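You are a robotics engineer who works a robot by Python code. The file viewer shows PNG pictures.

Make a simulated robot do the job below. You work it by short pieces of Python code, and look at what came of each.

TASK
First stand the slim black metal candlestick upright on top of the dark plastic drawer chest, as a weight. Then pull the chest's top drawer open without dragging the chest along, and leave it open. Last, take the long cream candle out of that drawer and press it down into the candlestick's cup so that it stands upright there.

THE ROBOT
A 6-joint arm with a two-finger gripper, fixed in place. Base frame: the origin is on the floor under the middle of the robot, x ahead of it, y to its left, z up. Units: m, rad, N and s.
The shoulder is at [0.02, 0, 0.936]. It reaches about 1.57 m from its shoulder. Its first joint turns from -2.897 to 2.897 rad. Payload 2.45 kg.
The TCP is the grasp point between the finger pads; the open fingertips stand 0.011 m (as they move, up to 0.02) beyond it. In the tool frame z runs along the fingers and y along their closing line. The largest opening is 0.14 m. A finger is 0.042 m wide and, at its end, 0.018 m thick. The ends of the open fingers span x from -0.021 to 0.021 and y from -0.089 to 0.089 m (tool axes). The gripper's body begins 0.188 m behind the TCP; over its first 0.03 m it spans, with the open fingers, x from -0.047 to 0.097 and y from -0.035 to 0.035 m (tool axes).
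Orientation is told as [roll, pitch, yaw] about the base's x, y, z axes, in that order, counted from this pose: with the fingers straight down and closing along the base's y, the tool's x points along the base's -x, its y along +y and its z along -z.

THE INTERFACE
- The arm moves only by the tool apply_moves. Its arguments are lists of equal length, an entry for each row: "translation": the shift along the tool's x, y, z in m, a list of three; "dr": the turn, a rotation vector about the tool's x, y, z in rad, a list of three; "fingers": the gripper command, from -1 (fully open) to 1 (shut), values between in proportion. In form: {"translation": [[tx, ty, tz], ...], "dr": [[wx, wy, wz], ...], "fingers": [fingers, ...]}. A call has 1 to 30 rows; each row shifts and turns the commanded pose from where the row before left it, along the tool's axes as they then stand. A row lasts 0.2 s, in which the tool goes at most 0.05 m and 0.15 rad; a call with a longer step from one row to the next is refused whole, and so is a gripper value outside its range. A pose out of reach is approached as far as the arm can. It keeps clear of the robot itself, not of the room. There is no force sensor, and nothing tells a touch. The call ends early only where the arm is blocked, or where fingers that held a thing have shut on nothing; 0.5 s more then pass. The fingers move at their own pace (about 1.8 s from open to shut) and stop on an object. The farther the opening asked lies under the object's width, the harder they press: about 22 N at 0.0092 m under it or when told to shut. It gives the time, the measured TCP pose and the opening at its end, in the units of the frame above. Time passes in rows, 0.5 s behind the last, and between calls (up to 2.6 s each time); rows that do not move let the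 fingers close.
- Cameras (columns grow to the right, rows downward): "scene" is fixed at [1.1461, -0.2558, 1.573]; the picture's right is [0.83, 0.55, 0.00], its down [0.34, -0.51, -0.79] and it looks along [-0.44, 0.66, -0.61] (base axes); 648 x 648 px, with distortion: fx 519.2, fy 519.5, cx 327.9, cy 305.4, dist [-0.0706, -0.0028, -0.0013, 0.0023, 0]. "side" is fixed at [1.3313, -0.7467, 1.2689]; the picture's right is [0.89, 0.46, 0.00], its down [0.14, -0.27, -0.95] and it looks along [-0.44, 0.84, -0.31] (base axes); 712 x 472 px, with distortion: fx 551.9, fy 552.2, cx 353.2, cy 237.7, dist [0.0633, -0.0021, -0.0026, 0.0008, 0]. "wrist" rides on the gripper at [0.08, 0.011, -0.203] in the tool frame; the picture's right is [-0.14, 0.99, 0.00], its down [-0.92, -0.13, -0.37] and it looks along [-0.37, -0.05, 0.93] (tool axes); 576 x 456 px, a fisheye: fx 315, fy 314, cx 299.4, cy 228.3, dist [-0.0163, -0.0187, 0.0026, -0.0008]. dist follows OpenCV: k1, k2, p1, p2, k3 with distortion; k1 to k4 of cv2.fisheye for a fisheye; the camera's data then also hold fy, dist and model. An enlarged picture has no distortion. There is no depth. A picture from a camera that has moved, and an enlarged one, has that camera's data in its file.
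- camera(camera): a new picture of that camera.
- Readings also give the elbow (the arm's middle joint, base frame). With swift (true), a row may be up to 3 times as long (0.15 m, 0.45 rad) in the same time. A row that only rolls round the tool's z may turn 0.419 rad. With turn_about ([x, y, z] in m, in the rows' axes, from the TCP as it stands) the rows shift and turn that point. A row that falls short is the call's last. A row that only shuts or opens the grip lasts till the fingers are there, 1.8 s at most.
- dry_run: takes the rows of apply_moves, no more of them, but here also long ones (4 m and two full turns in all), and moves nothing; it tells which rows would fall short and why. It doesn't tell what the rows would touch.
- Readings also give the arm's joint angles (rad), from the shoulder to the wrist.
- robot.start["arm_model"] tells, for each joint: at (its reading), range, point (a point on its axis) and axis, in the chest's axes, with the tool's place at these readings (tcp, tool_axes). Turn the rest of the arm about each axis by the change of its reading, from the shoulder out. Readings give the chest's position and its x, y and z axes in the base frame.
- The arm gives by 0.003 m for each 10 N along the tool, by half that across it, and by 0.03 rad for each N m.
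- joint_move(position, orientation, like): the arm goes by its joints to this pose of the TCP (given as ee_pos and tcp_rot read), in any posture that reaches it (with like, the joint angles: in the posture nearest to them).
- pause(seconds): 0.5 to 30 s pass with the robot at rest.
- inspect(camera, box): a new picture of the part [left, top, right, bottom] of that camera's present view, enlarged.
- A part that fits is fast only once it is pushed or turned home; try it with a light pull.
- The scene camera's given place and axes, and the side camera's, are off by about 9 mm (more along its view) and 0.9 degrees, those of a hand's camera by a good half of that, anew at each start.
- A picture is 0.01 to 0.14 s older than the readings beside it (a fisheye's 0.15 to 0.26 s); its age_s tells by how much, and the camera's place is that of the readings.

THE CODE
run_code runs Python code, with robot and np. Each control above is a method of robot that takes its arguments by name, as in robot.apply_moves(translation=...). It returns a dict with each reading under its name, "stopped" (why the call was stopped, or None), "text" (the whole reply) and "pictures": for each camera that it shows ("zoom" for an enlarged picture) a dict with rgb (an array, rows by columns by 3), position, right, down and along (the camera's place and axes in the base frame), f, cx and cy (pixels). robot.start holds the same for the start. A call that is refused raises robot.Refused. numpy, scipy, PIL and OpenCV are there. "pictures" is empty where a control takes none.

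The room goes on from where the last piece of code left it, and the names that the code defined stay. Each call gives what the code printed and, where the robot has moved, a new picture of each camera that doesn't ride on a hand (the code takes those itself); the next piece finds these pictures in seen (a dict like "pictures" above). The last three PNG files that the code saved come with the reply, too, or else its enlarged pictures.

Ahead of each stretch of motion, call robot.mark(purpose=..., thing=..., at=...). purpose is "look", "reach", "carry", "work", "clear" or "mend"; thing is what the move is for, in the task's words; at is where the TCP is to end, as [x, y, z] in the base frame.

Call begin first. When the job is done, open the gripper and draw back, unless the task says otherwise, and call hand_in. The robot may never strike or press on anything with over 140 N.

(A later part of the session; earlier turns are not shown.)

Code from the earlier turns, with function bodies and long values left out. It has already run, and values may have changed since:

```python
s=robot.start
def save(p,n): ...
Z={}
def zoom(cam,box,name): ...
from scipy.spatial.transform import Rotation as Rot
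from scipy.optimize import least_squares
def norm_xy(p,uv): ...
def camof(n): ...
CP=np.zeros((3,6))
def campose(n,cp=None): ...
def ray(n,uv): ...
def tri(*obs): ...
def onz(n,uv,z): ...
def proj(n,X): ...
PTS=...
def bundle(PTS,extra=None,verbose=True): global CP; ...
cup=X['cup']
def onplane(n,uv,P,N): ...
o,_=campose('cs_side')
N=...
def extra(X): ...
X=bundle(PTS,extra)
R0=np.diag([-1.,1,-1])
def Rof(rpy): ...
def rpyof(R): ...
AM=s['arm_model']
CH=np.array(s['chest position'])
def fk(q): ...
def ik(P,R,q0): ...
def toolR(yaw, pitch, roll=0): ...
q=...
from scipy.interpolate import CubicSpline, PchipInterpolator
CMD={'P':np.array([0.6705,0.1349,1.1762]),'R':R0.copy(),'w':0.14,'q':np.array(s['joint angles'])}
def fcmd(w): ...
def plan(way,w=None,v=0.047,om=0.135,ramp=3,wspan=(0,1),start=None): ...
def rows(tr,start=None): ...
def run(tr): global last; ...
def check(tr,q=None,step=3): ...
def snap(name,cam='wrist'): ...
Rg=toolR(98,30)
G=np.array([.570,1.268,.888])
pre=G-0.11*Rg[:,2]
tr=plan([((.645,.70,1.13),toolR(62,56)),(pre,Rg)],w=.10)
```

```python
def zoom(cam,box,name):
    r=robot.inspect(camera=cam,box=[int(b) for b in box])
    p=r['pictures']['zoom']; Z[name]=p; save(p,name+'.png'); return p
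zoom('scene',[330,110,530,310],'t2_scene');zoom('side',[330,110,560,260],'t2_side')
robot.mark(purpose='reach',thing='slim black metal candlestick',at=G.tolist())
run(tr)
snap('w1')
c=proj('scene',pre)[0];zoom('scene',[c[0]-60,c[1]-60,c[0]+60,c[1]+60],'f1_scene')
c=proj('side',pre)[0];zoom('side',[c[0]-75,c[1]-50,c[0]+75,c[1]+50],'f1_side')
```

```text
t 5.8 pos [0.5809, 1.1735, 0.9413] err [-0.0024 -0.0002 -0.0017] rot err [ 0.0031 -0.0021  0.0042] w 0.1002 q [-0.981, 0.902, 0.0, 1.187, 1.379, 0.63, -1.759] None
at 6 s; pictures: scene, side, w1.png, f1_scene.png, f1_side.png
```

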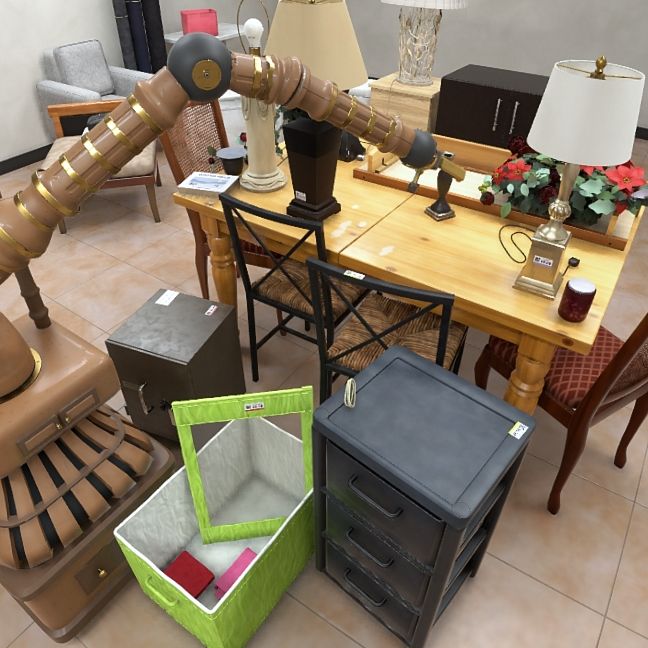

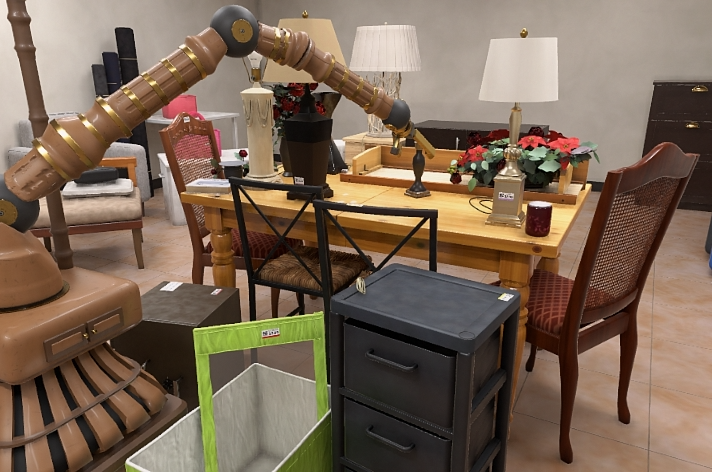

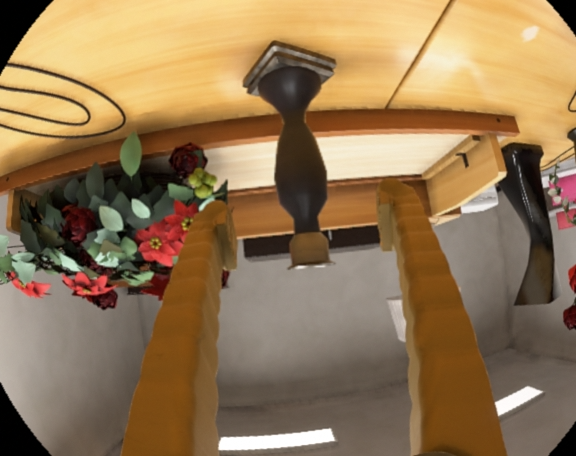

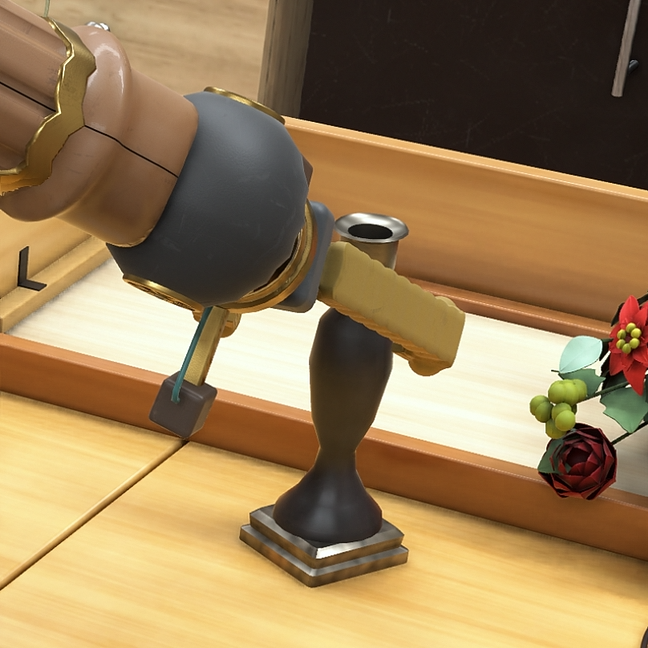

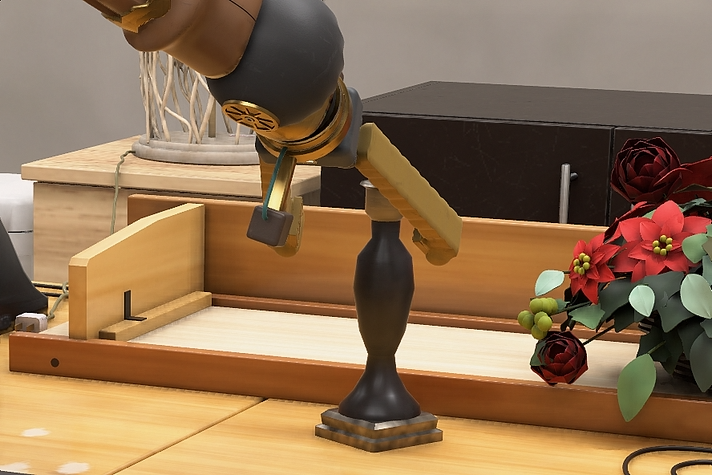

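```python
zoom('wrist',[170,25,430,285],'cs_w1')
zoom('wrist',[370,20,560,210],'tr_w1')
save(Z['t2_scene'],'t2_scene.png')
print(proj('cs_w1',[X['cup'],X['bc']]))
```

```text
[[309.122  535.3547]
 [241.5467 128.5407]]
at 6 s; pictures: cs_w1.png, tr_w1.png, t2_scene.png
```

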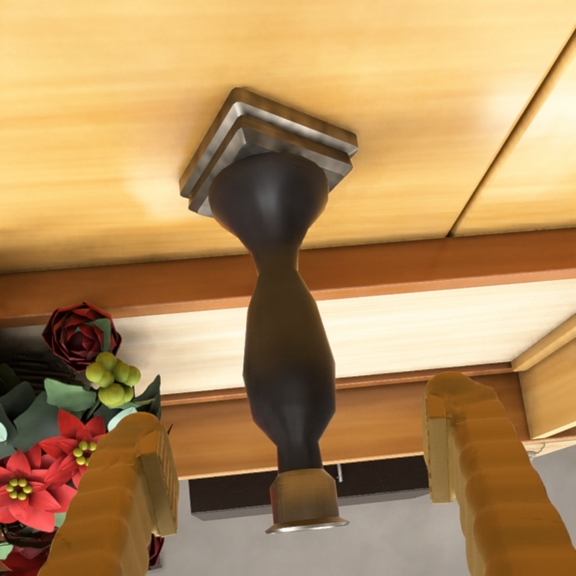

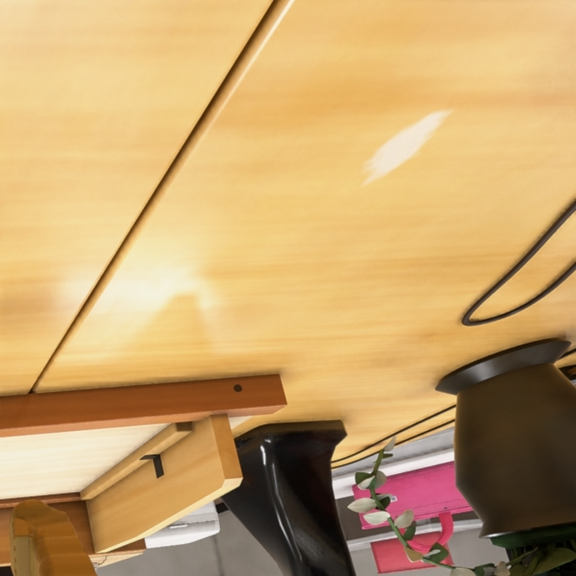

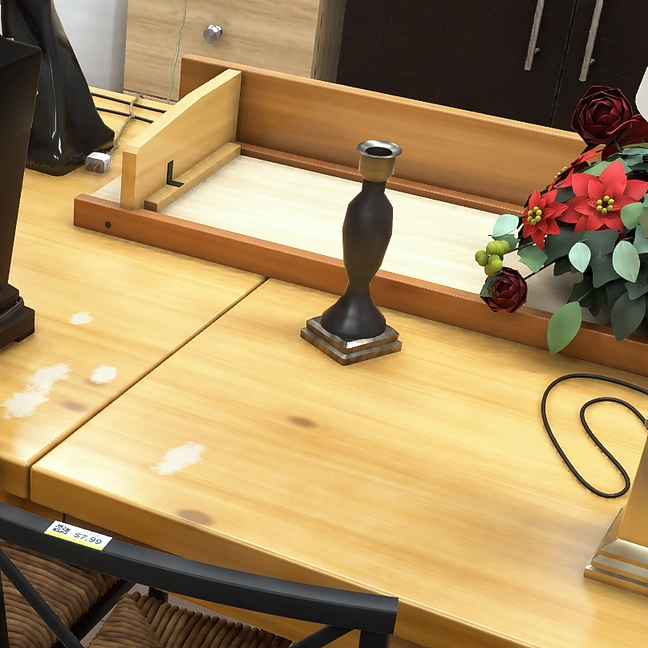

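```python
PTS['cup'].append(('cs_w1',(307,526)))
PTS['bc'].append(('cs_w1',(236,86)))
PTS['bL']=[('cs_scene',(218,503)),('cs_side',(282,390)),('cs_w1',(357,134))]
PTS['bR']=[('cs_scene',(420,531)),('cs_side',(432,396)),('cs_w1',(178,182))]
PTS['hole']=[('t2_scene',(108,225)),('f1_side',(55,363)),('tr_w1',(237,388))]
PTS['seam']=[('cs_scene',(154,387)),('cs_side',(223,347)),('cs_w1',(451,235))]
PTS['spot']=[('t2_scene',(81,318)),('f1_side',(35,432)),('tr_w1',(405,147))]
def extra(X):
    m=(X['pad1']+X['pad2'])/2; m2=(X['pad1']+X['pad3'])/2
    return [(X['FL'][2]-X['FR'][2])/.001,(X['hL'][2]-X['hR'][2])/.001,(X['gFL'][2]-X['gFR'][2])/.003,(X['gFL'][2]-X['gBL'][2])/.003,(m[0]-.6705)/.0015,(m2[1]-.1349)/.001,(X['spot'][2]-X['bc'][2])/.002]
X=bundle(PTS,extra)
print((X['bL']+X['bR'])/2)
```

```text
[[-0.0043  0.0022  0.009   0.0011 -0.0064 -0.0065]
 [ 0.0003 -0.0007 -0.0019  0.0019 -0.0027  0.0043]
 [-0.0008  0.0027  0.0059 -0.0034 -0.0135 -0.0048]] 7.781360439409908
FL [0.7096 0.3541 0.7042] [0.0006 0.0005 0.001 ]
FR [1.0512 0.3085 0.7041] [0.0006 0.0002 0.0008]
BLin [0.7598 0.6044 0.7023] [0.0014 0.001  0.0006]
cup [0.5739 1.2442 0.9667] [0.0001 0.0003 0.0003]
bc [0.5893 1.192  0.7587] [0.0004 0.0001 0.0004]
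hL [0.8192 0.3257 0.5987] [0.0005 0.0001 0.0006]
hR [0.9388 0.31   0.5988] [0.0004 0.0001 0.0004]
glab [0.4623 0.3991 0.5249] [0.0004 0.0002 0.0002]
gFL [ 0.324  -0.0069  0.3405] [0.0007 0.0004 0.0005]
gFR [ 0.6578 -0.0084  0.3405] [0.0004 0.0004]
gBL [0.3244 0.4934 0.34  ] [0.0003 0.0003]
gtl [0.3034 0.2651 0.5629] [0.0006 0.0002 0.0007]
gtr [0.5669 0.5158 0.5636] [0.0006 0.0006 0.0001]
slab [-0.0107  0.7072  0.4414] [0.0011 0.0011]
clab [0.6067 0.6442 0.8627] [0.0009 0.0006 0.001 ]
llab [0.9679 0.9825 0.8541] [0.0016 0.0002 0.0015]
fin [0.9673 1.0235 1.3437] [0.0004 0.0004]
blab [0.2045 0.9653 0.8343] [0. 0.]
pad1 [0.6858 0.1979 1.2048] [0.     0.0001 0.0001]
pad2 [0.6549 0.1971 1.2051] [0.0001 0.0001]
pad3 [0.6859 0.0719 1.2056] [0.0001 0.0001 0.0001]
bL [0.5238 1.2277 0.758 ] [0.0002 0.0001 0.0001]
bR [0.6249 1.2566 0.7589] [0.0004 0.0006 0.0005]
hole [0.2228 1.3354 0.7697] [0.0006 0.0004 0.0003]
seam [0.4304 1.3379 0.757 ] [0.0009 0.0001 0.0008]
spot [0.3126 1.1304 0.759 ] [0.0005 0.0001 0.0004]
[0.5743 1.2421 0.7584]
at 6 s; pictures: none, as the robot has not moved
```

```python
G=np.array([.574,1.243,.882])+.006*Rg[:,2]
robot.mark(purpose='reach',thing='slim black metal candlestick',at=G.tolist())
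run(plan([(G+[.0015,0,.001],Rg)],w=.075,v=.025,ramp=2))
snap('w2')
zoom('wrist',[150,0,450,350],'cs_w2')
c=proj('side',G)[0];zoom('side',[c[0]-75,c[1]-50,c[0]+75,c[1]+50],'f2_side')
c=proj('scene',G)[0];zoom('scene',[c[0]-60,c[1]-60,c[0]+60,c[1]+60],'f2_scene')
```

```text
t 7.4 pos [0.5748, 1.2497, 0.8787] err [ 0.      0.0016 -0.0013] rot err [ 0.0002 -0.0025  0.0062] w 0.0748 q [-1.025, 1.045, 0.0, 0.995, 1.316, 0.606, -1.66] None
at 7 s; pictures: scene, side, cs_w2.png, f2_side.png, f2_scene.png
```

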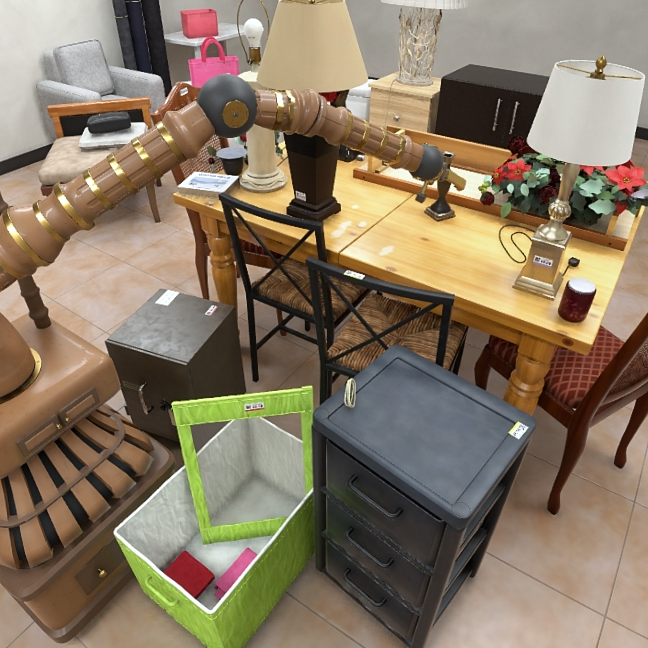

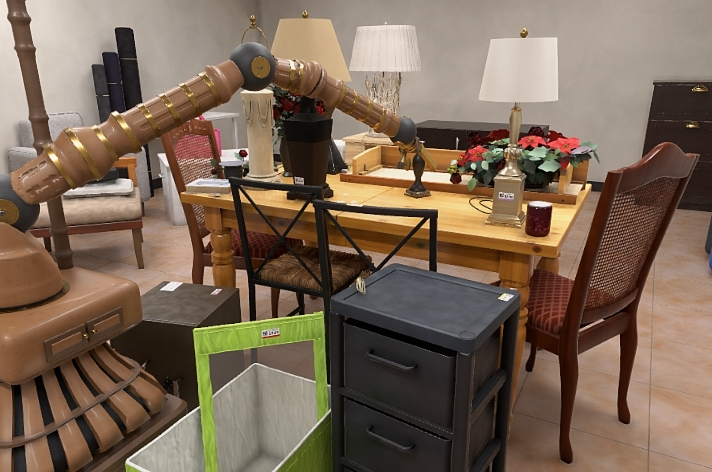

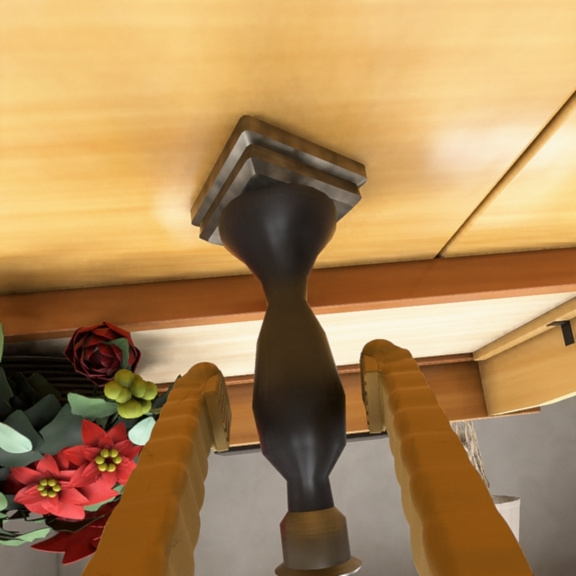

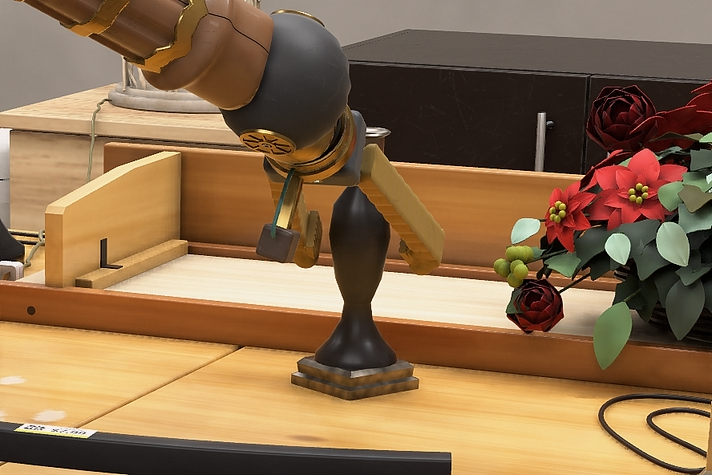

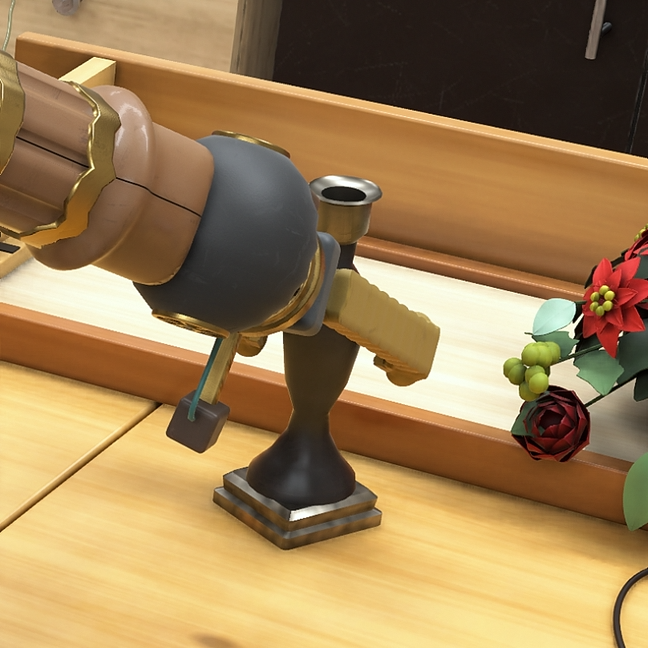

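```python
print(proj('cs_w2',[X['cup'],X['bc'],X['bL'],X['bR'],X['seam']]))
PTS['bc'].append(('cs_w2',(244,113)));PTS['bL'].append(('cs_w2',(365,165)));PTS['bR'].append(('cs_w2',(190,212)));PTS['seam'].append(('cs_w2',(438,258)))
X=bundle(PTS,extra,False);print(CP,X['cup'],(X['bL']+X['bR'])/2,X['FL'],X['FR'])
def tool(P): return Rof(last['tcp_rot']).T@(np.array(P)-last['ee_pos'])
b=(X['bL']+X['bR'])/2;print(tool([b[0],b[1],.883]))
```

```text
[[314.315  566.4503]
 [239.7899 117.9629]
 [362.0378 167.8848]
 [187.1075 213.7666]
 [436.0679 257.4505]]
[[-0.0047  0.0032  0.0118  0.0019 -0.0063 -0.0067]
 [ 0.0004 -0.0001  0.0004  0.0022 -0.003   0.0044]
 [-0.0013  0.0033  0.0077 -0.0008 -0.011  -0.0047]] [0.5737 1.2433 0.9665] [0.5732 1.243  0.7579] [0.7088 0.3551 0.7036] [1.05   0.3095 0.7034]
[-0.0005  0.0025 -0.0077]
at 7 s; pictures: none, as the robot has not moved
```

```python
P=CMD['P']+.002*Rg[:,1]
run([(P,Rg,.055),(P,Rg,0.0)])
Pgrasp=np.array(last['ee_pos']);Rgrasp=Rof(last['tcp_rot']);Cgrasp=CMD['P'].copy()
zoom('wrist',[150,0,450,350],'cs_w3')
robot.mark(purpose='carry',thing='slim black metal candlestick',at=[0.90,0.50,0.825])
run(plan([(P+[0.002,-.012,.05],Rg)],v=.02,ramp=2))
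zoom('wrist',[150,0,450,350],'cs_w4')
c=proj('side',CMD['P'])[0];zoom('side',[c[0]-75,c[1]-40,c[0]+75,c[1]+60],'f3_side')
```

```text
t 9.0 pos [0.5726, 1.2496, 0.8805] err [-0.0002  0.0017  0.0005] rot err [-0.0007 -0.0036  0.0055] w 0.0488 q [-1.025, 1.042, 0.0, 1.002, 1.323, 0.602, -1.665] None
t 10.4 pos [0.5763, 1.2357, 0.9301] err [ 0.0015 -0.0002  0.0001] rot err [-0.0007 -0.0036  0.0055] w 0.0488 q [-1.018, 0.99, 0.0, 1.019, 1.274, 0.62, -1.609] None
at 10 s; pictures: scene, side, cs_w3.png, cs_w4.png, f3_side.png
```

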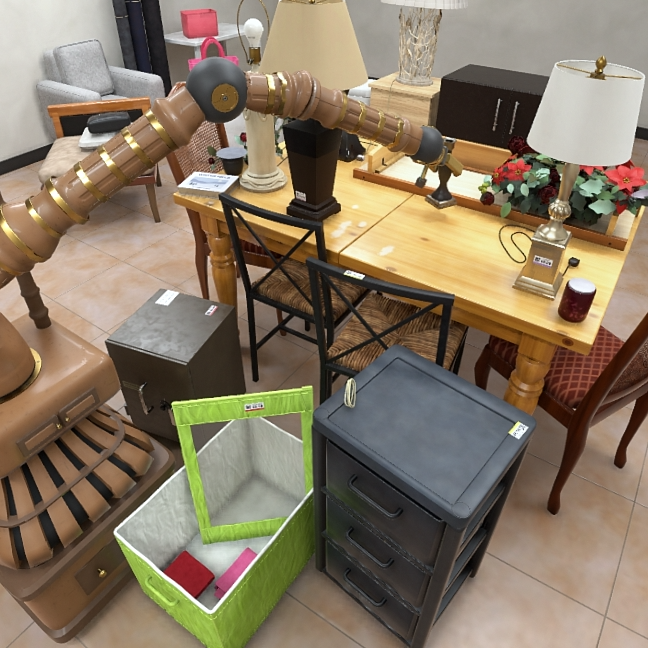

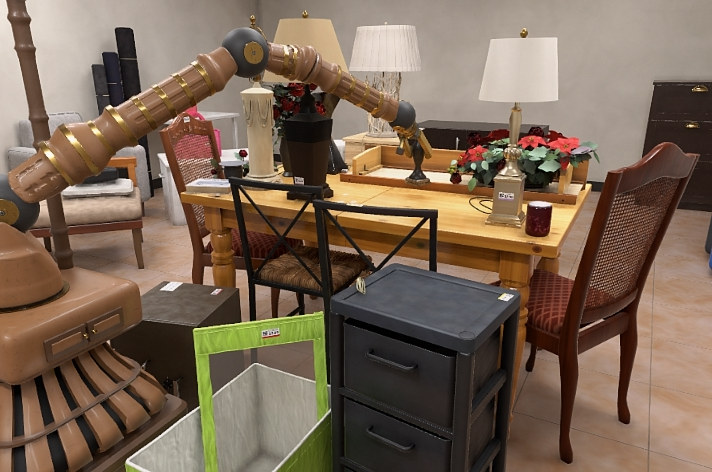

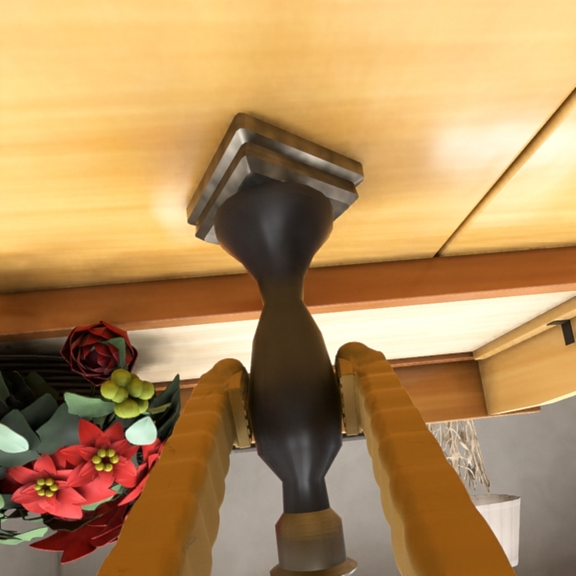

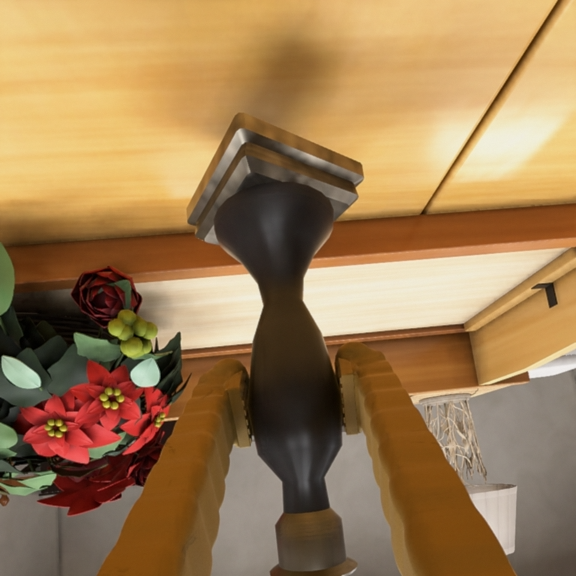

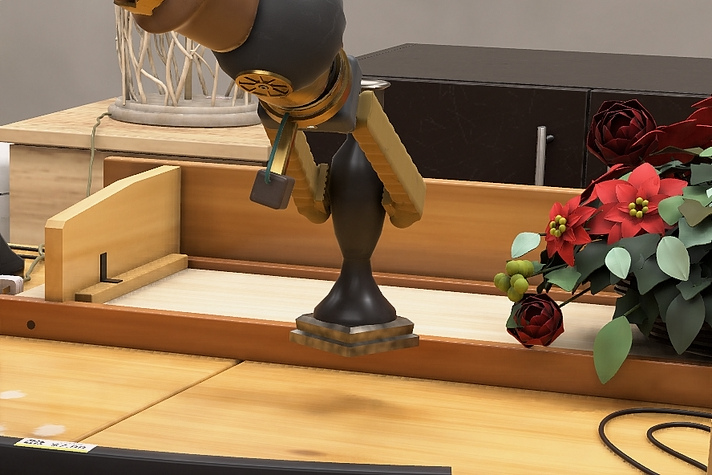

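```python
def chest():
    u=X['FR']-X['FL'];u[2]=0;u/=np.linalg.norm(u);return (X['FL']+X['FR'])/2,u,np.array([-u[1],u[0],0])
M,U,V=chest();print(M,U,V)
Rp=toolR(82.4,30)
spot=M+.16*V
Pp=np.array([spot[0],spot[1],.702+.122])+.007*V
tr=plan([((.61,1.03,1.045),toolR(96,30)),((.80,.62,1.045),toolR(87,30)),(Pp+[-.008,.008,.11],Rp),(Pp+[0,0,.03],Rp)],v=.042,ramp=4)
print(len(tr));check(tr)
d=robot.dry_run(**rows(tr))['text'];print(d)
assert 'every row' in d
robot.mark(purpose='carry',thing='slim black metal candlestick',at=Pp.tolist())
run(tr)
snap('w5')
zoom('wrist',[150,0,450,350],'cs_w5')
c=proj('side',CMD['P'])[0];zoom('side',[c[0]-120,c[1]-50,c[0]+120,c[1]+110],'f5_side')
c=proj('scene',CMD['P'])[0];zoom('scene',[c[0]-100,c[1]-70,c[0]+100,c[1]+130],'f5_scene')
```

```text
[0.8794 0.3323 0.7035] [ 0.9912 -0.1322  0.    ] [0.1322 0.9912 0.    ]
27
0 [0.5753 1.2286 0.9356] [-1.01  0.97  0.    1.04  1.28  0.62 -1.61] 0.0000 beige 0.20 white 0.24
3 [0.5828 1.1635 0.9862] [-0.98  0.86  0.    1.19  1.32  0.63 -1.68] 0.0000 beige 0.21 white 0.25
6 [0.604  1.0557 1.0423] [-0.9   0.71  0.    1.38  1.37  0.67 -1.77] 0.0000 beige 0.22 white 0.24
9 [0.6387 0.9367 1.045 ] [-0.8   0.61  0.    1.57  1.44  0.72 -1.92] 0.0000 beige 0.26 white 0.23
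12 [0.6872 0.8224 1.045 ] [-0.68  0.55  0.    1.68  1.46  0.78 -2.01] 0.0000 beige 0.34 white 0.24
15 [0.7445 0.7121 1.045 ] [-0.54  0.52  0.    1.74  1.44  0.84 -2.06] 0.0000 beige 0.44 white 0.28
18 [0.8093 0.6064 1.0432] [-0.4   0.52  0.    1.75  1.4   0.9  -2.08] 0.0000 beige 0.55 white 0.34
21 [0.875  0.5259 0.9782] [-0.3   0.59  0.    1.75  1.43  0.93 -2.18] 0.0000 beige 0.65 white 0.40
24 [0.9004 0.4988 0.8816] [-0.26  0.7   0.    1.76  1.5   0.93 -2.33] 0.0000 beige 0.69 white 0.43
26 [0.9015 0.4978 0.854 ] [-0.26  0.73  0.    1.76  1.52  0.93 -2.37] 0.0000 beige 0.69 white 0.43
every row is in reach
t 16.2 pos [0.9014, 0.4959, 0.8534] err [-0.0001 -0.0019 -0.0006] rot err [-0.0018 -0.0048  0.0022] w 0.0488 q [-0.257, 0.733, 0.0, 1.763, 1.522, 0.93, -2.379] None
at 16 s; pictures: scene, side, cs_w5.png, f5_side.png, f5_scene.png
```

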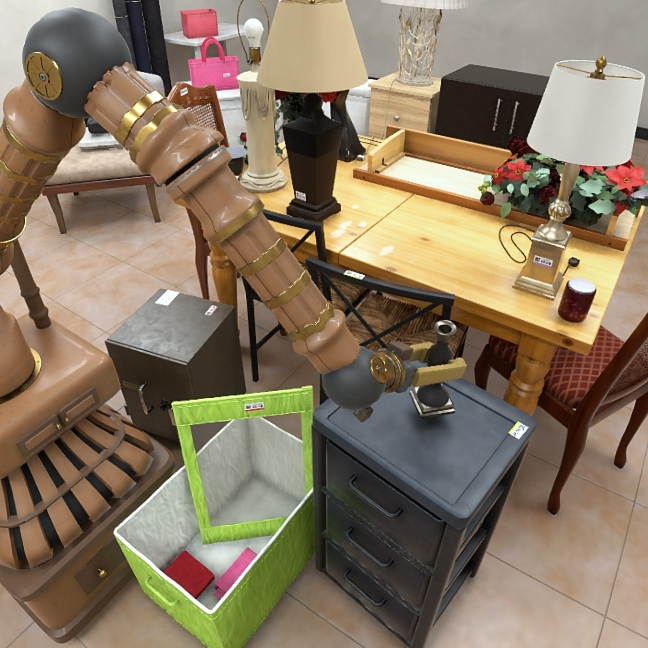

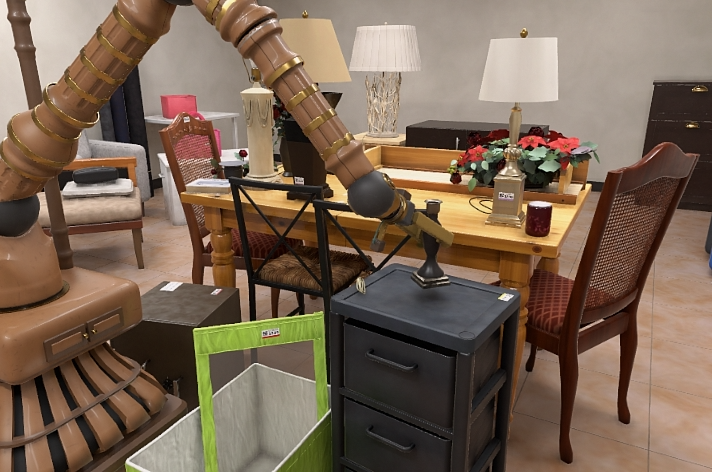

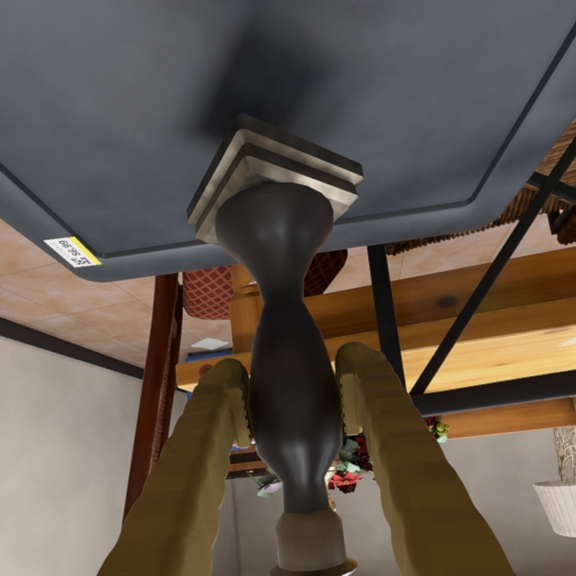

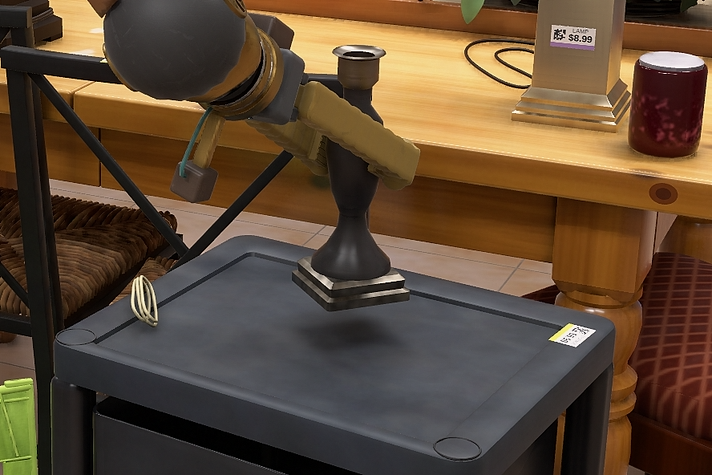

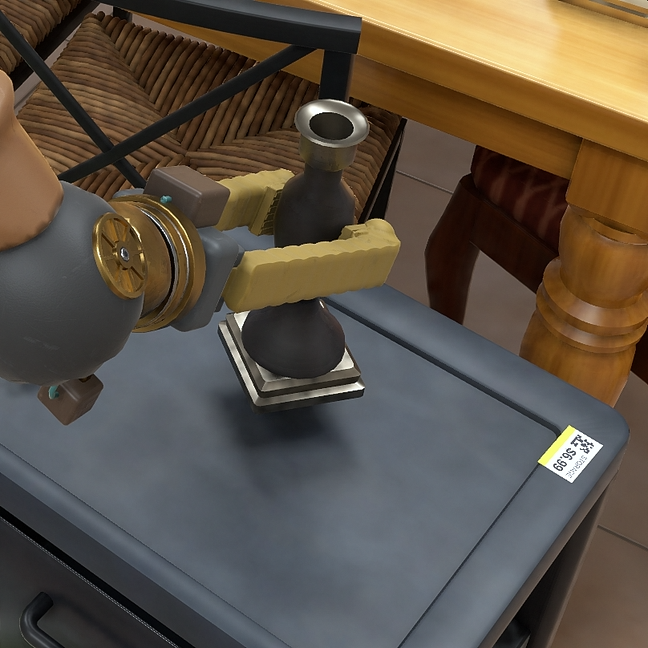

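```python
PTS['cup5']=[('f5_scene',(332,123)),('f5_side',(359,51)),('cs_w5',(313,571))]
PTS['bc5']=[('f5_scene',(256,414)),('f5_side',(328,312)),('cs_w5',(240,112))]
PTS['bR5']=[('f5_scene',(365,396)),('f5_side',(410,299)),('cs_w5',(186,210))]
PTS['lab1']=[('f5_scene',(538,461)),('f5_side',(549,340)),('cs_w5',(74,236))]
PTS['lab2']=[('f5_scene',(602,446)),('f5_side',(596,330)),('cs_w5',(74,267))]
PTS['lab3']=[('f5_scene',(571,482)),('f5_side',(576,347)),('cs_w5',(44,240))]
X=bundle(PTS,extra)
print('floor corner',tri(('f5_side',(250,257)),('cs_w5',(470,198)),('ch_scene',(252,66))))
print('floor corner R',tri(('f5_side',(558,329)),('f5_scene',(558,433))))
for z in (.696,.699,.702): print(z,onz('cs_w5',(400,212),z)@V,onz('f5_side',(480,311),z)@V,onz('f5_scene',(480,390),z)@V)
c=proj('side',[.95,.58,.70])[0];zoom('side',[c[0]-60,c[1]-40,c[0]+60,c[1]+40],'r_side')
```

```text
[[-0.0053  0.0036  0.0124  0.0022 -0.0058 -0.0068]
 [-0.0003 -0.0001  0.0016  0.0022 -0.0025  0.0042]
 [-0.0015  0.003   0.0085 -0.0011 -0.0104 -0.0047]] 11.774827977512833
FL [0.7089 0.355  0.7037] [0.0005 0.0005 0.0009]
FR [1.0498 0.3095 0.7036] [0.0004 0.0004 0.0008]
BLin [0.759 0.605 0.702] [0.0013 0.001  0.0004]
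cup [0.5737 1.2438 0.9662] [0.0004 0.0002 0.0005]
bc [0.5882 1.1932 0.758 ] [0.0004 0.0001 0.0007 0.0013]
hL [0.8182 0.3269 0.5984] [0.0007 0.0001 0.0008]
hR [0.9375 0.3112 0.5984] [0.0006 0.0001 0.0006]
glab [0.4618 0.4005 0.5245] [0.0004 0.0002 0.0003]
gFL [ 0.3235 -0.0046  0.3399] [0.0008 0.0005 0.0004]
gFR [ 0.6569 -0.006   0.3399] [0.0001 0.0001]
gBL [0.3233 0.4955 0.3394] [0.0003 0.0003]
gtl [0.3033 0.2664 0.5626] [0.0004 0.0003 0.0007]
gtr [0.5662 0.5171 0.5632] [0.0006 0.0005 0.0001]
slab [-0.0149  0.7122  0.437 ] [0.0009 0.0009]
clab [0.6063 0.6444 0.8623] [0.001  0.0007 0.0012]
llab [0.9667 0.9826 0.8537] [0.0019 0.0001 0.002 ]
fin [0.9661 1.0232 1.3425] [0.0004 0.0004]
blab [0.2042 0.9659 0.8337] [0. 0.]
pad1 [0.686  0.1975 1.2038] [0.0001 0.0001 0.0002]
pad2 [0.6549 0.1971 1.2039] [0.0001 0.0001]
pad3 [0.6859 0.0722 1.2044] [0.0001 0.0002 0.0001]
bL [0.523  1.2283 0.7577] [0.0002 0.0002 0.0009 0.0008]
bR [0.6234 1.259  0.7577] [0.0003 0.0006 0.0013 0.0008]
hole [0.2221 1.3364 0.7692] [0.0005 0.0004 0.0003]
seam [0.4295 1.3387 0.7568] [0.0011 0.0002 0.0004 0.0009]
spot [0.3117 1.1321 0.7582] [0.0004 0.     0.0004]
cup5 [0.9009 0.4889 0.9418] [0.0002 0.0002 0.0004]
bc5 [0.9016 0.4396 0.7317] [0.0003 0.0008 0.0007]
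bR5 [0.9539 0.4922 0.7327] [0.0004 0.0003 0.0002]
lab1 [1.0626 0.5309 0.7023] [0.0007 0.0002 0.0007]
lab2 [1.0933 0.5664 0.7032] [0.0003 0.0005 0.0004]
lab3 [1.0857 0.5267 0.7023] [0.0004 0.0003 0.0004]
floor corner (array([0.7596, 0.6061, 0.6961]), array([0.0006, 0.0009, 0.0004]))
floor corner R (array([1.0642, 0.5634, 0.6998]), array([0.0014, 0.0014]))
0.696 0.7050696466609438 0.7052347118973029 0.7028395350153765
0.699 0.7003518300316436 0.6985887346926632 0.7000612259296856
0.702 0.6956340134023433 0.6919427574880237 0.6972829168439947
at 16 s; pictures: r_side.png
```

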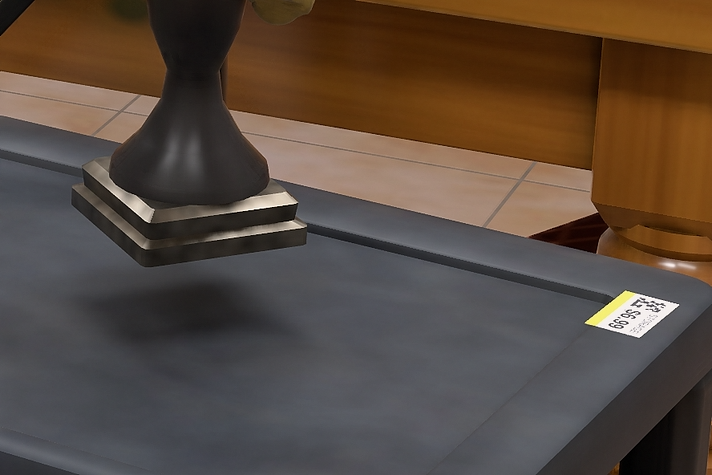

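```python
Pset=CMD['P']+[0,0,-.036]
robot.mark(purpose='carry',thing='slim black metal candlestick',at=Pset.tolist())
run(plan([(Pset,Rp)],v=.012,ramp=2))
zoom('wrist',[150,0,450,350],'cs_w6')
c=proj('side',[.92,.52,.71])[0];zoom('side',[c[0]-60,c[1]-40,c[0]+60,c[1]+40],'r_side')
c=proj('scene',[.90,.49,.8])[0];zoom('scene',[c[0]-60,c[1]-60,c[0]+60,c[1]+60],'r_scene')
```

```text
t 17.5 pos [0.9021, 0.4978, 0.8201] err [ 0.0006 -0.      0.0021] rot err [-0.0018 -0.0048  0.0022] w 0.0488 q [-0.258, 0.77, 0.0, 1.766, 1.553, 0.929, -2.428] None
at 18 s; pictures: scene, side, cs_w6.png, r_side.png, r_scene.png
```

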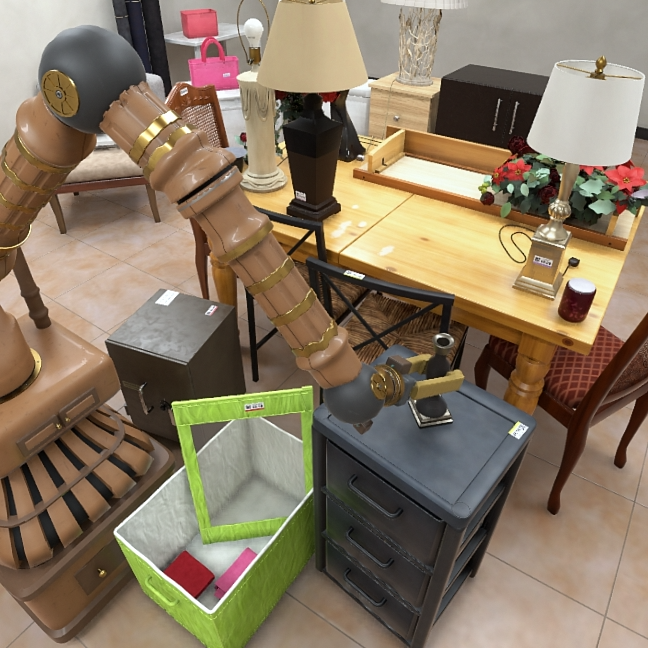

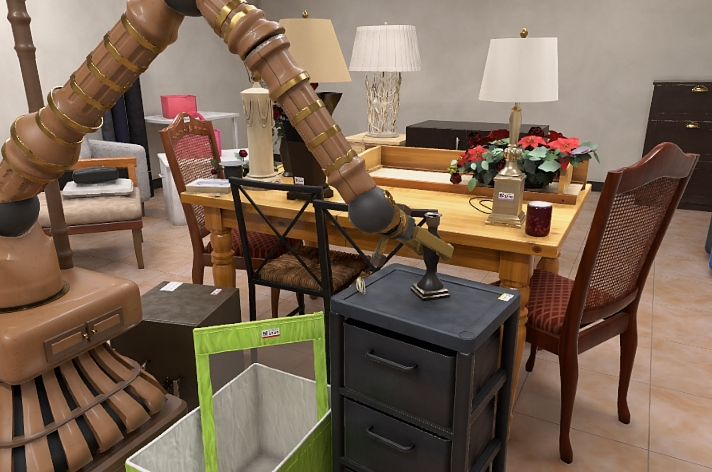

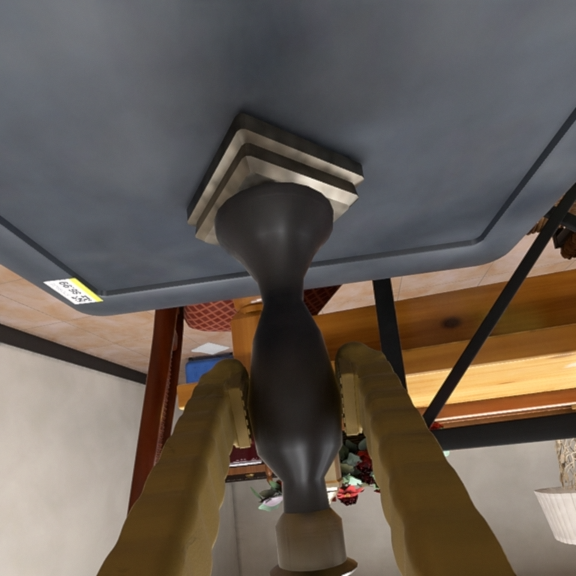

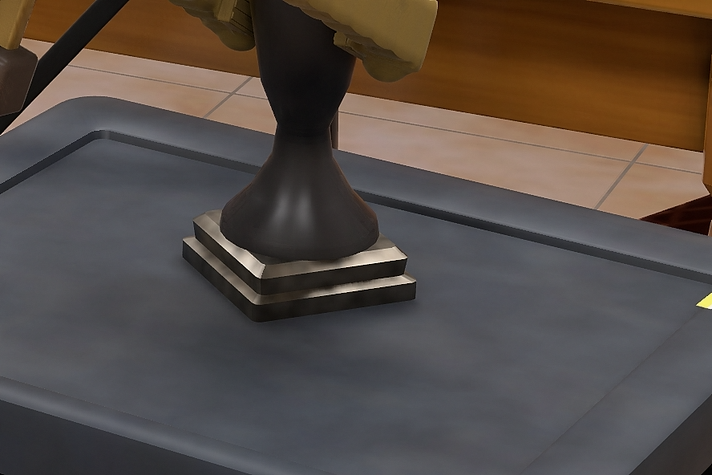

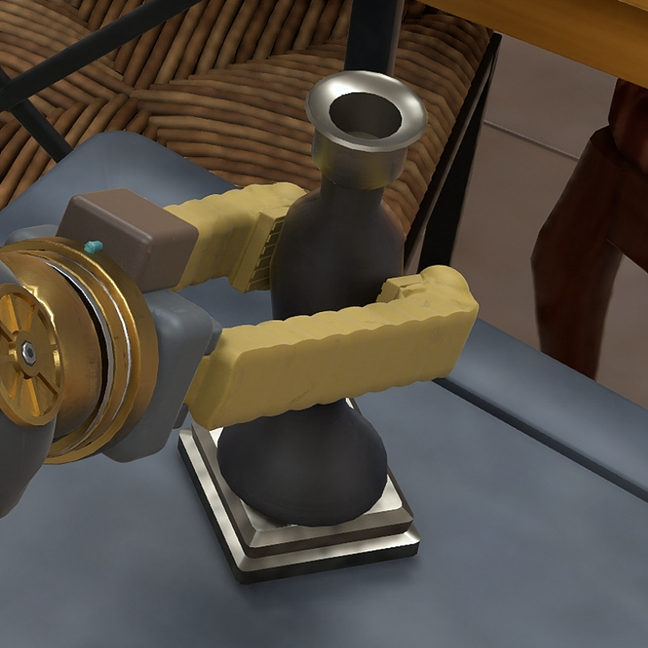

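```python
M,U,V=chest()
def ch(P): d=np.array(P)-M; return np.array([d@U,d@V,P[2]])
def W(u,v,z): p=M+u*U+v*V; p[2]=z; return p
print(ch(X['hL']),ch(X['hR']))
for n,uv in [('h_scene',(250,334)),('h_scene',(160,263)),('h_scene',(350,408)),('h_wrist',(227,370)),('h_side',(300,262))]: print(ch(onz(n,uv,.5984)))
print('cup hole',np.linalg.norm(onz('r_scene',(330,113),.903)-onz('r_scene',(403,120),.903)),np.linalg.norm(onz('r_scene',(306,105),.906)-onz('r_scene',(428,118),.906)))
Rh=toolR(82.4,12,90)
H=W(0,-.044,.5984)
st=dict(CMD);st['w']=.085
back=CMD['P']-.075*Rp[:,2]
tr=plan([(back,Rp),(W(0,-.07,.80),toolR(82.4,24,40)),(W(0,-.11,.66),toolR(82.4,15,80)),(H-.05*Rh[:,2],Rh)],w=.045,wspan=(.3,.9),v=.04,start=st)
print(len(tr));q=check(tr)
print(robot.dry_run(**rows(tr))['text'])
for d in (0,.1,.2,.25): print(ik(H-d*V,Rh,q))
```

```text
[-0.0599 -0.0134  0.5984] [ 0.0604 -0.0131  0.5984]
[ 0.0015 -0.0428  0.5984]
[-0.0331 -0.0423  0.5984]
[ 0.0376 -0.042   0.5984]
[ 0.0025 -0.0394  0.5984]
[ 0.0025 -0.042   0.5984]
cup hole 0.02595021046561237 0.04324880843457028
18
0 [0.9004 0.4895 0.8248] [-0.25  0.76  0.    1.77  1.55  0.93 -2.42] 0.0000 beige 0.69 white 0.43
3 [0.8894 0.4077 0.8539] [-0.16  0.71  0.    1.83  1.47  0.99 -2.4 ] 0.0000 beige 0.74 white 0.52
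6 [0.8766 0.3116 0.8295] [-0.03  0.73  0.    1.88  1.45  1.09 -2.17] 0.0000 beige 0.80 white 0.61
9 [0.8694 0.2582 0.7938] [ 0.04  0.79  0.    1.91  1.47  1.16 -1.9 ] 0.0000 beige 0.83 white 0.67
12 [0.8658 0.2308 0.7255] [ 0.09  0.9   0.    1.9   1.5   1.24 -1.66] 0.0000 beige 0.85 white 0.70
15 [0.8654 0.2278 0.6386] [ 0.1   1.06  0.    1.85  1.55  1.33 -1.42] 0.0000 beige 0.85 white 0.70
17 [0.867  0.2401 0.6088] [ 0.09  1.11  0.    1.82  1.57  1.36 -1.36] 0.0000 beige 0.85 white 0.69
every row is in reach
(array([ 0.0269,  1.1259,  0.    ,  1.8091,  1.6307,  1.3441, -1.3597]), np.float64(2.6080908559389542e-09))
(array([ 0.1503,  1.1241,  0.    ,  1.8183,  1.5115,  1.369 , -1.3673]), np.float64(2.8225492668847495e-09))
(array([ 0.2732,  1.1274,  0.    ,  1.8017,  1.3892,  1.3955, -1.3569]), np.float64(8.454138824828455e-09))
(array([ 0.3333,  1.131 ,  0.    ,  1.7837,  1.3287,  1.4113, -1.3454]), np.float64(1.1355981714136977e-08))
at 18 s; pictures: scene, side
```

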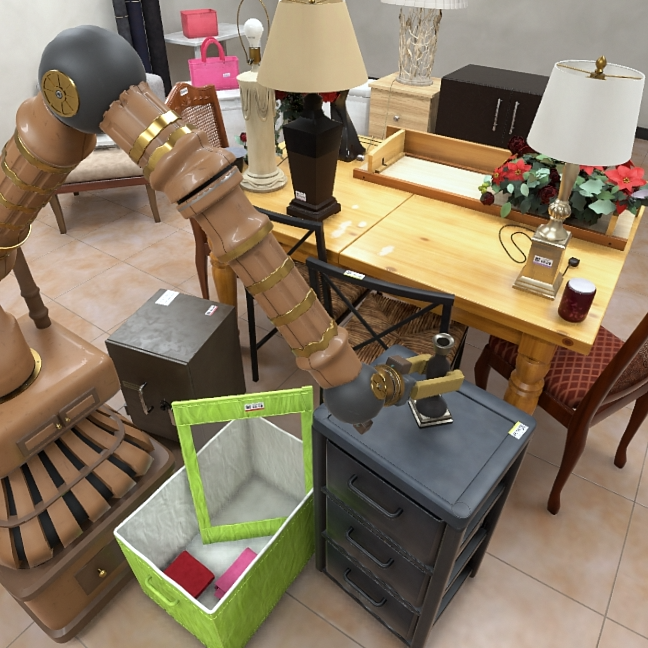

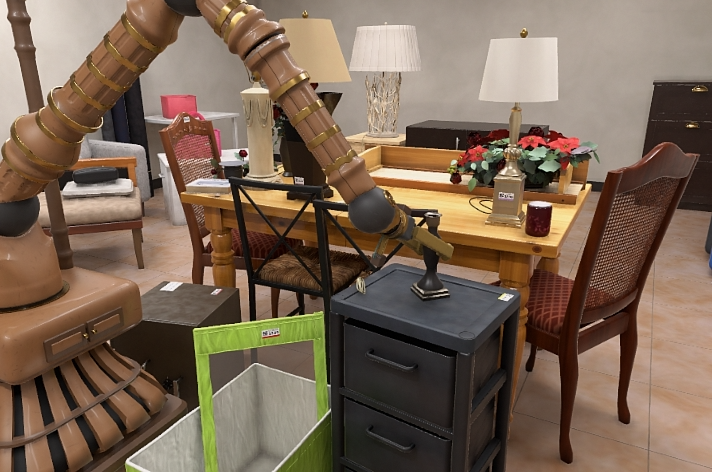

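```python
H=W(0.001,-.042,.5984)
robot.mark(purpose='clear',thing='slim black metal candlestick',at=back.tolist())
run([(CMD['P'],Rp,.085)]+plan([(back,Rp)],v=.035,ramp=2,start=st))
robot.mark(purpose='reach',thing='top drawer handle',at=H.tolist())
tr=plan([(W(0,-.07,.80),toolR(82.4,24,40)),(W(0,-.105,.66),toolR(82.4,15,80)),(H-.045*Rh[:,2],Rh)],w=.042,wspan=(.1,.9),v=.045,ramp=2)
run(tr)
zoom('wrist',[130,20,470,360],'h_w1')
zoom('side',[300,180,540,400],'h1_side')
zoom('scene',[290,310,560,580],'h1_scene')
```

```text
t 19.8 pos [0.8926, 0.4317, 0.8541] err [-0.0003 -0.0018 -0.0014] rot err [-0.0018 -0.0048  0.0002] w 0.0849 q [-0.185, 0.709, 0.0, 1.815, 1.489, 0.969, -2.417] None
t 23.0 pos [0.8697, 0.2464, 0.6055] err [ 0.0008 -0.0004 -0.0023] rot err [ 0.0005 -0.0011  0.0036] w 0.0416 q [0.079, 1.115, 0.0, 1.815, 1.574, 1.354, -1.358] None
at 23 s; pictures: scene, side, h_w1.png, h1_side.png, h1_scene.png
```

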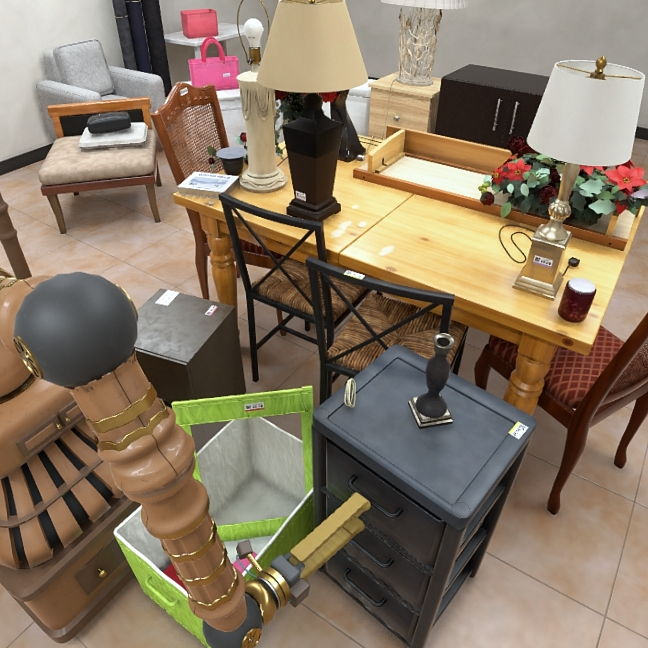

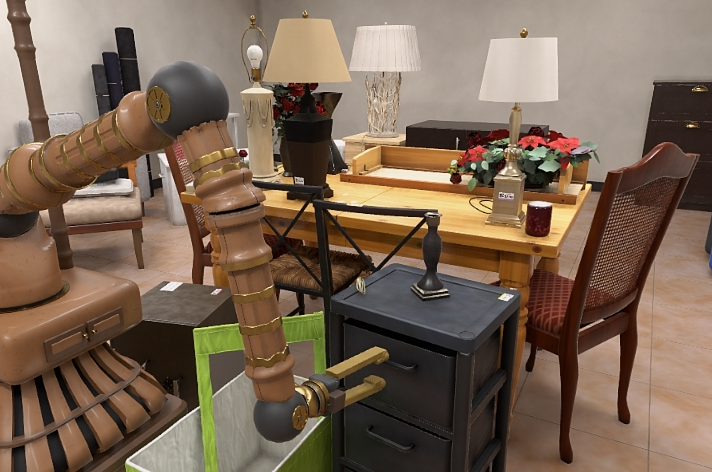

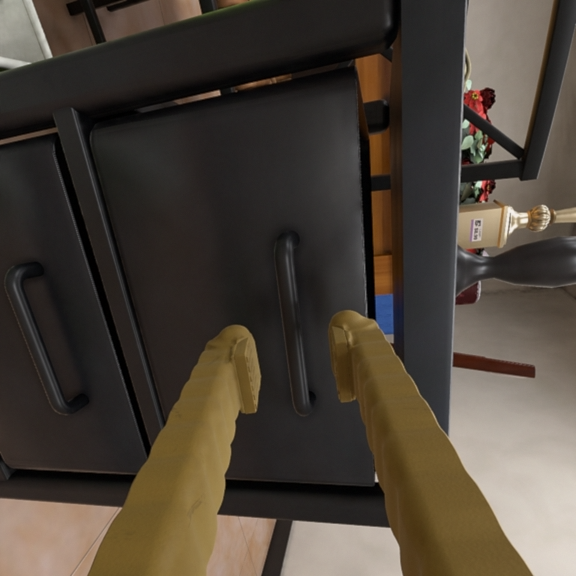

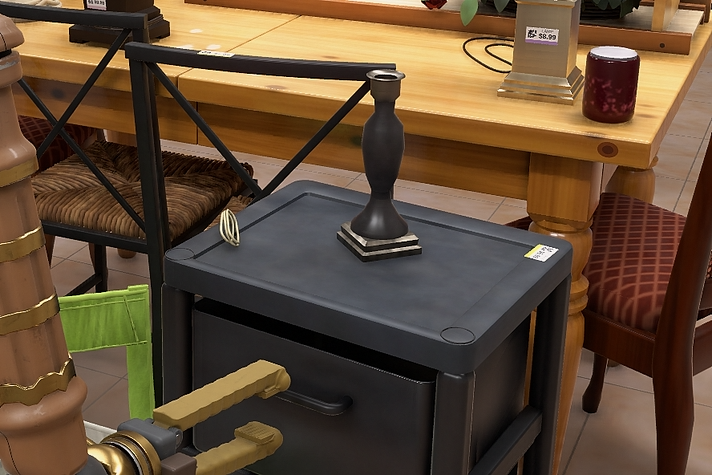

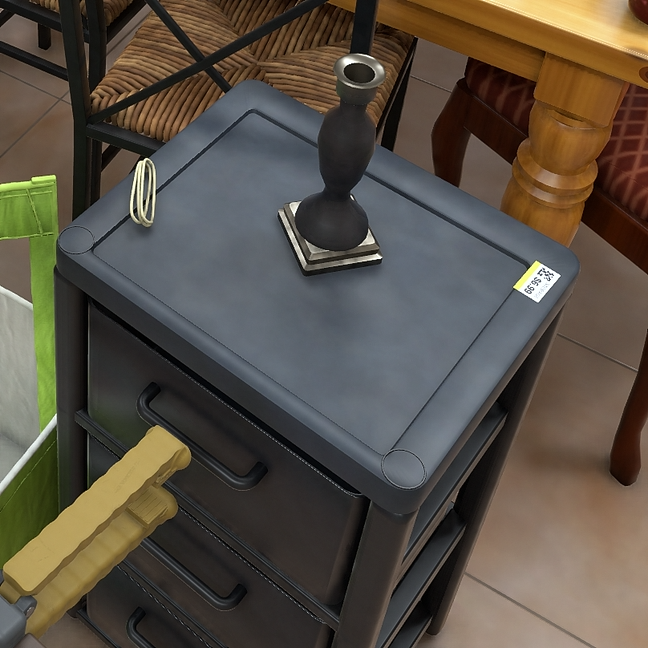

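```python
print(proj('h_w1',[X['hL'],X['hR'],W(-.04,-.042,.5984),H,W(.04,-.042,.5984)]))
bz=[ch(onplane('h_w1',uv,H,V)) for uv in [(285,280),(293,340),(299,385)]];print(bz)
zb=np.mean([b[2] for b in bz]);assert abs(zb-.5984)<.004
H=W(0.001,-.042,zb)
Hg=H+.001*Rh[:,2]+[0,0,.001]
robot.mark(purpose='reach',thing='top drawer handle',at=Hg.tolist())
run(plan([(Hg,Rh)],w=.03,v=.016,ramp=2))
c=proj('scene',H)[0];zoom('scene',[c[0]-50,c[1]-50,c[0]+50,c[1]+50],'h2_scene')
c=proj('side',H)[0];zoom('side',[c[0]-60,c[1]-40,c[0]+60,c[1]+40],'h2_side')
zoom('wrist',[200,110,400,310],'h_w2')
```

```text
[[292.6933 237.4406]
 [312.5565 397.5863]
 [287.5789 274.3268]
 [295.863  336.9894]
 [302.8886 390.1329]]
[array([-0.0367, -0.042 ,  0.5963]), array([ 0.003 , -0.042 ,  0.5962]), array([ 0.036 , -0.042 ,  0.5961])]
t 24.5 pos [0.8761, 0.2909, 0.5968] err [ 0.0012 -0.0005 -0.0002] rot err [-0.0035 -0.0006  0.0036] w 0.0295 q [0.024, 1.127, 0.0, 1.803, 1.63, 1.34, -1.358] None
at 24 s; pictures: scene, side, h2_scene.png, h2_side.png, h_w2.png
```

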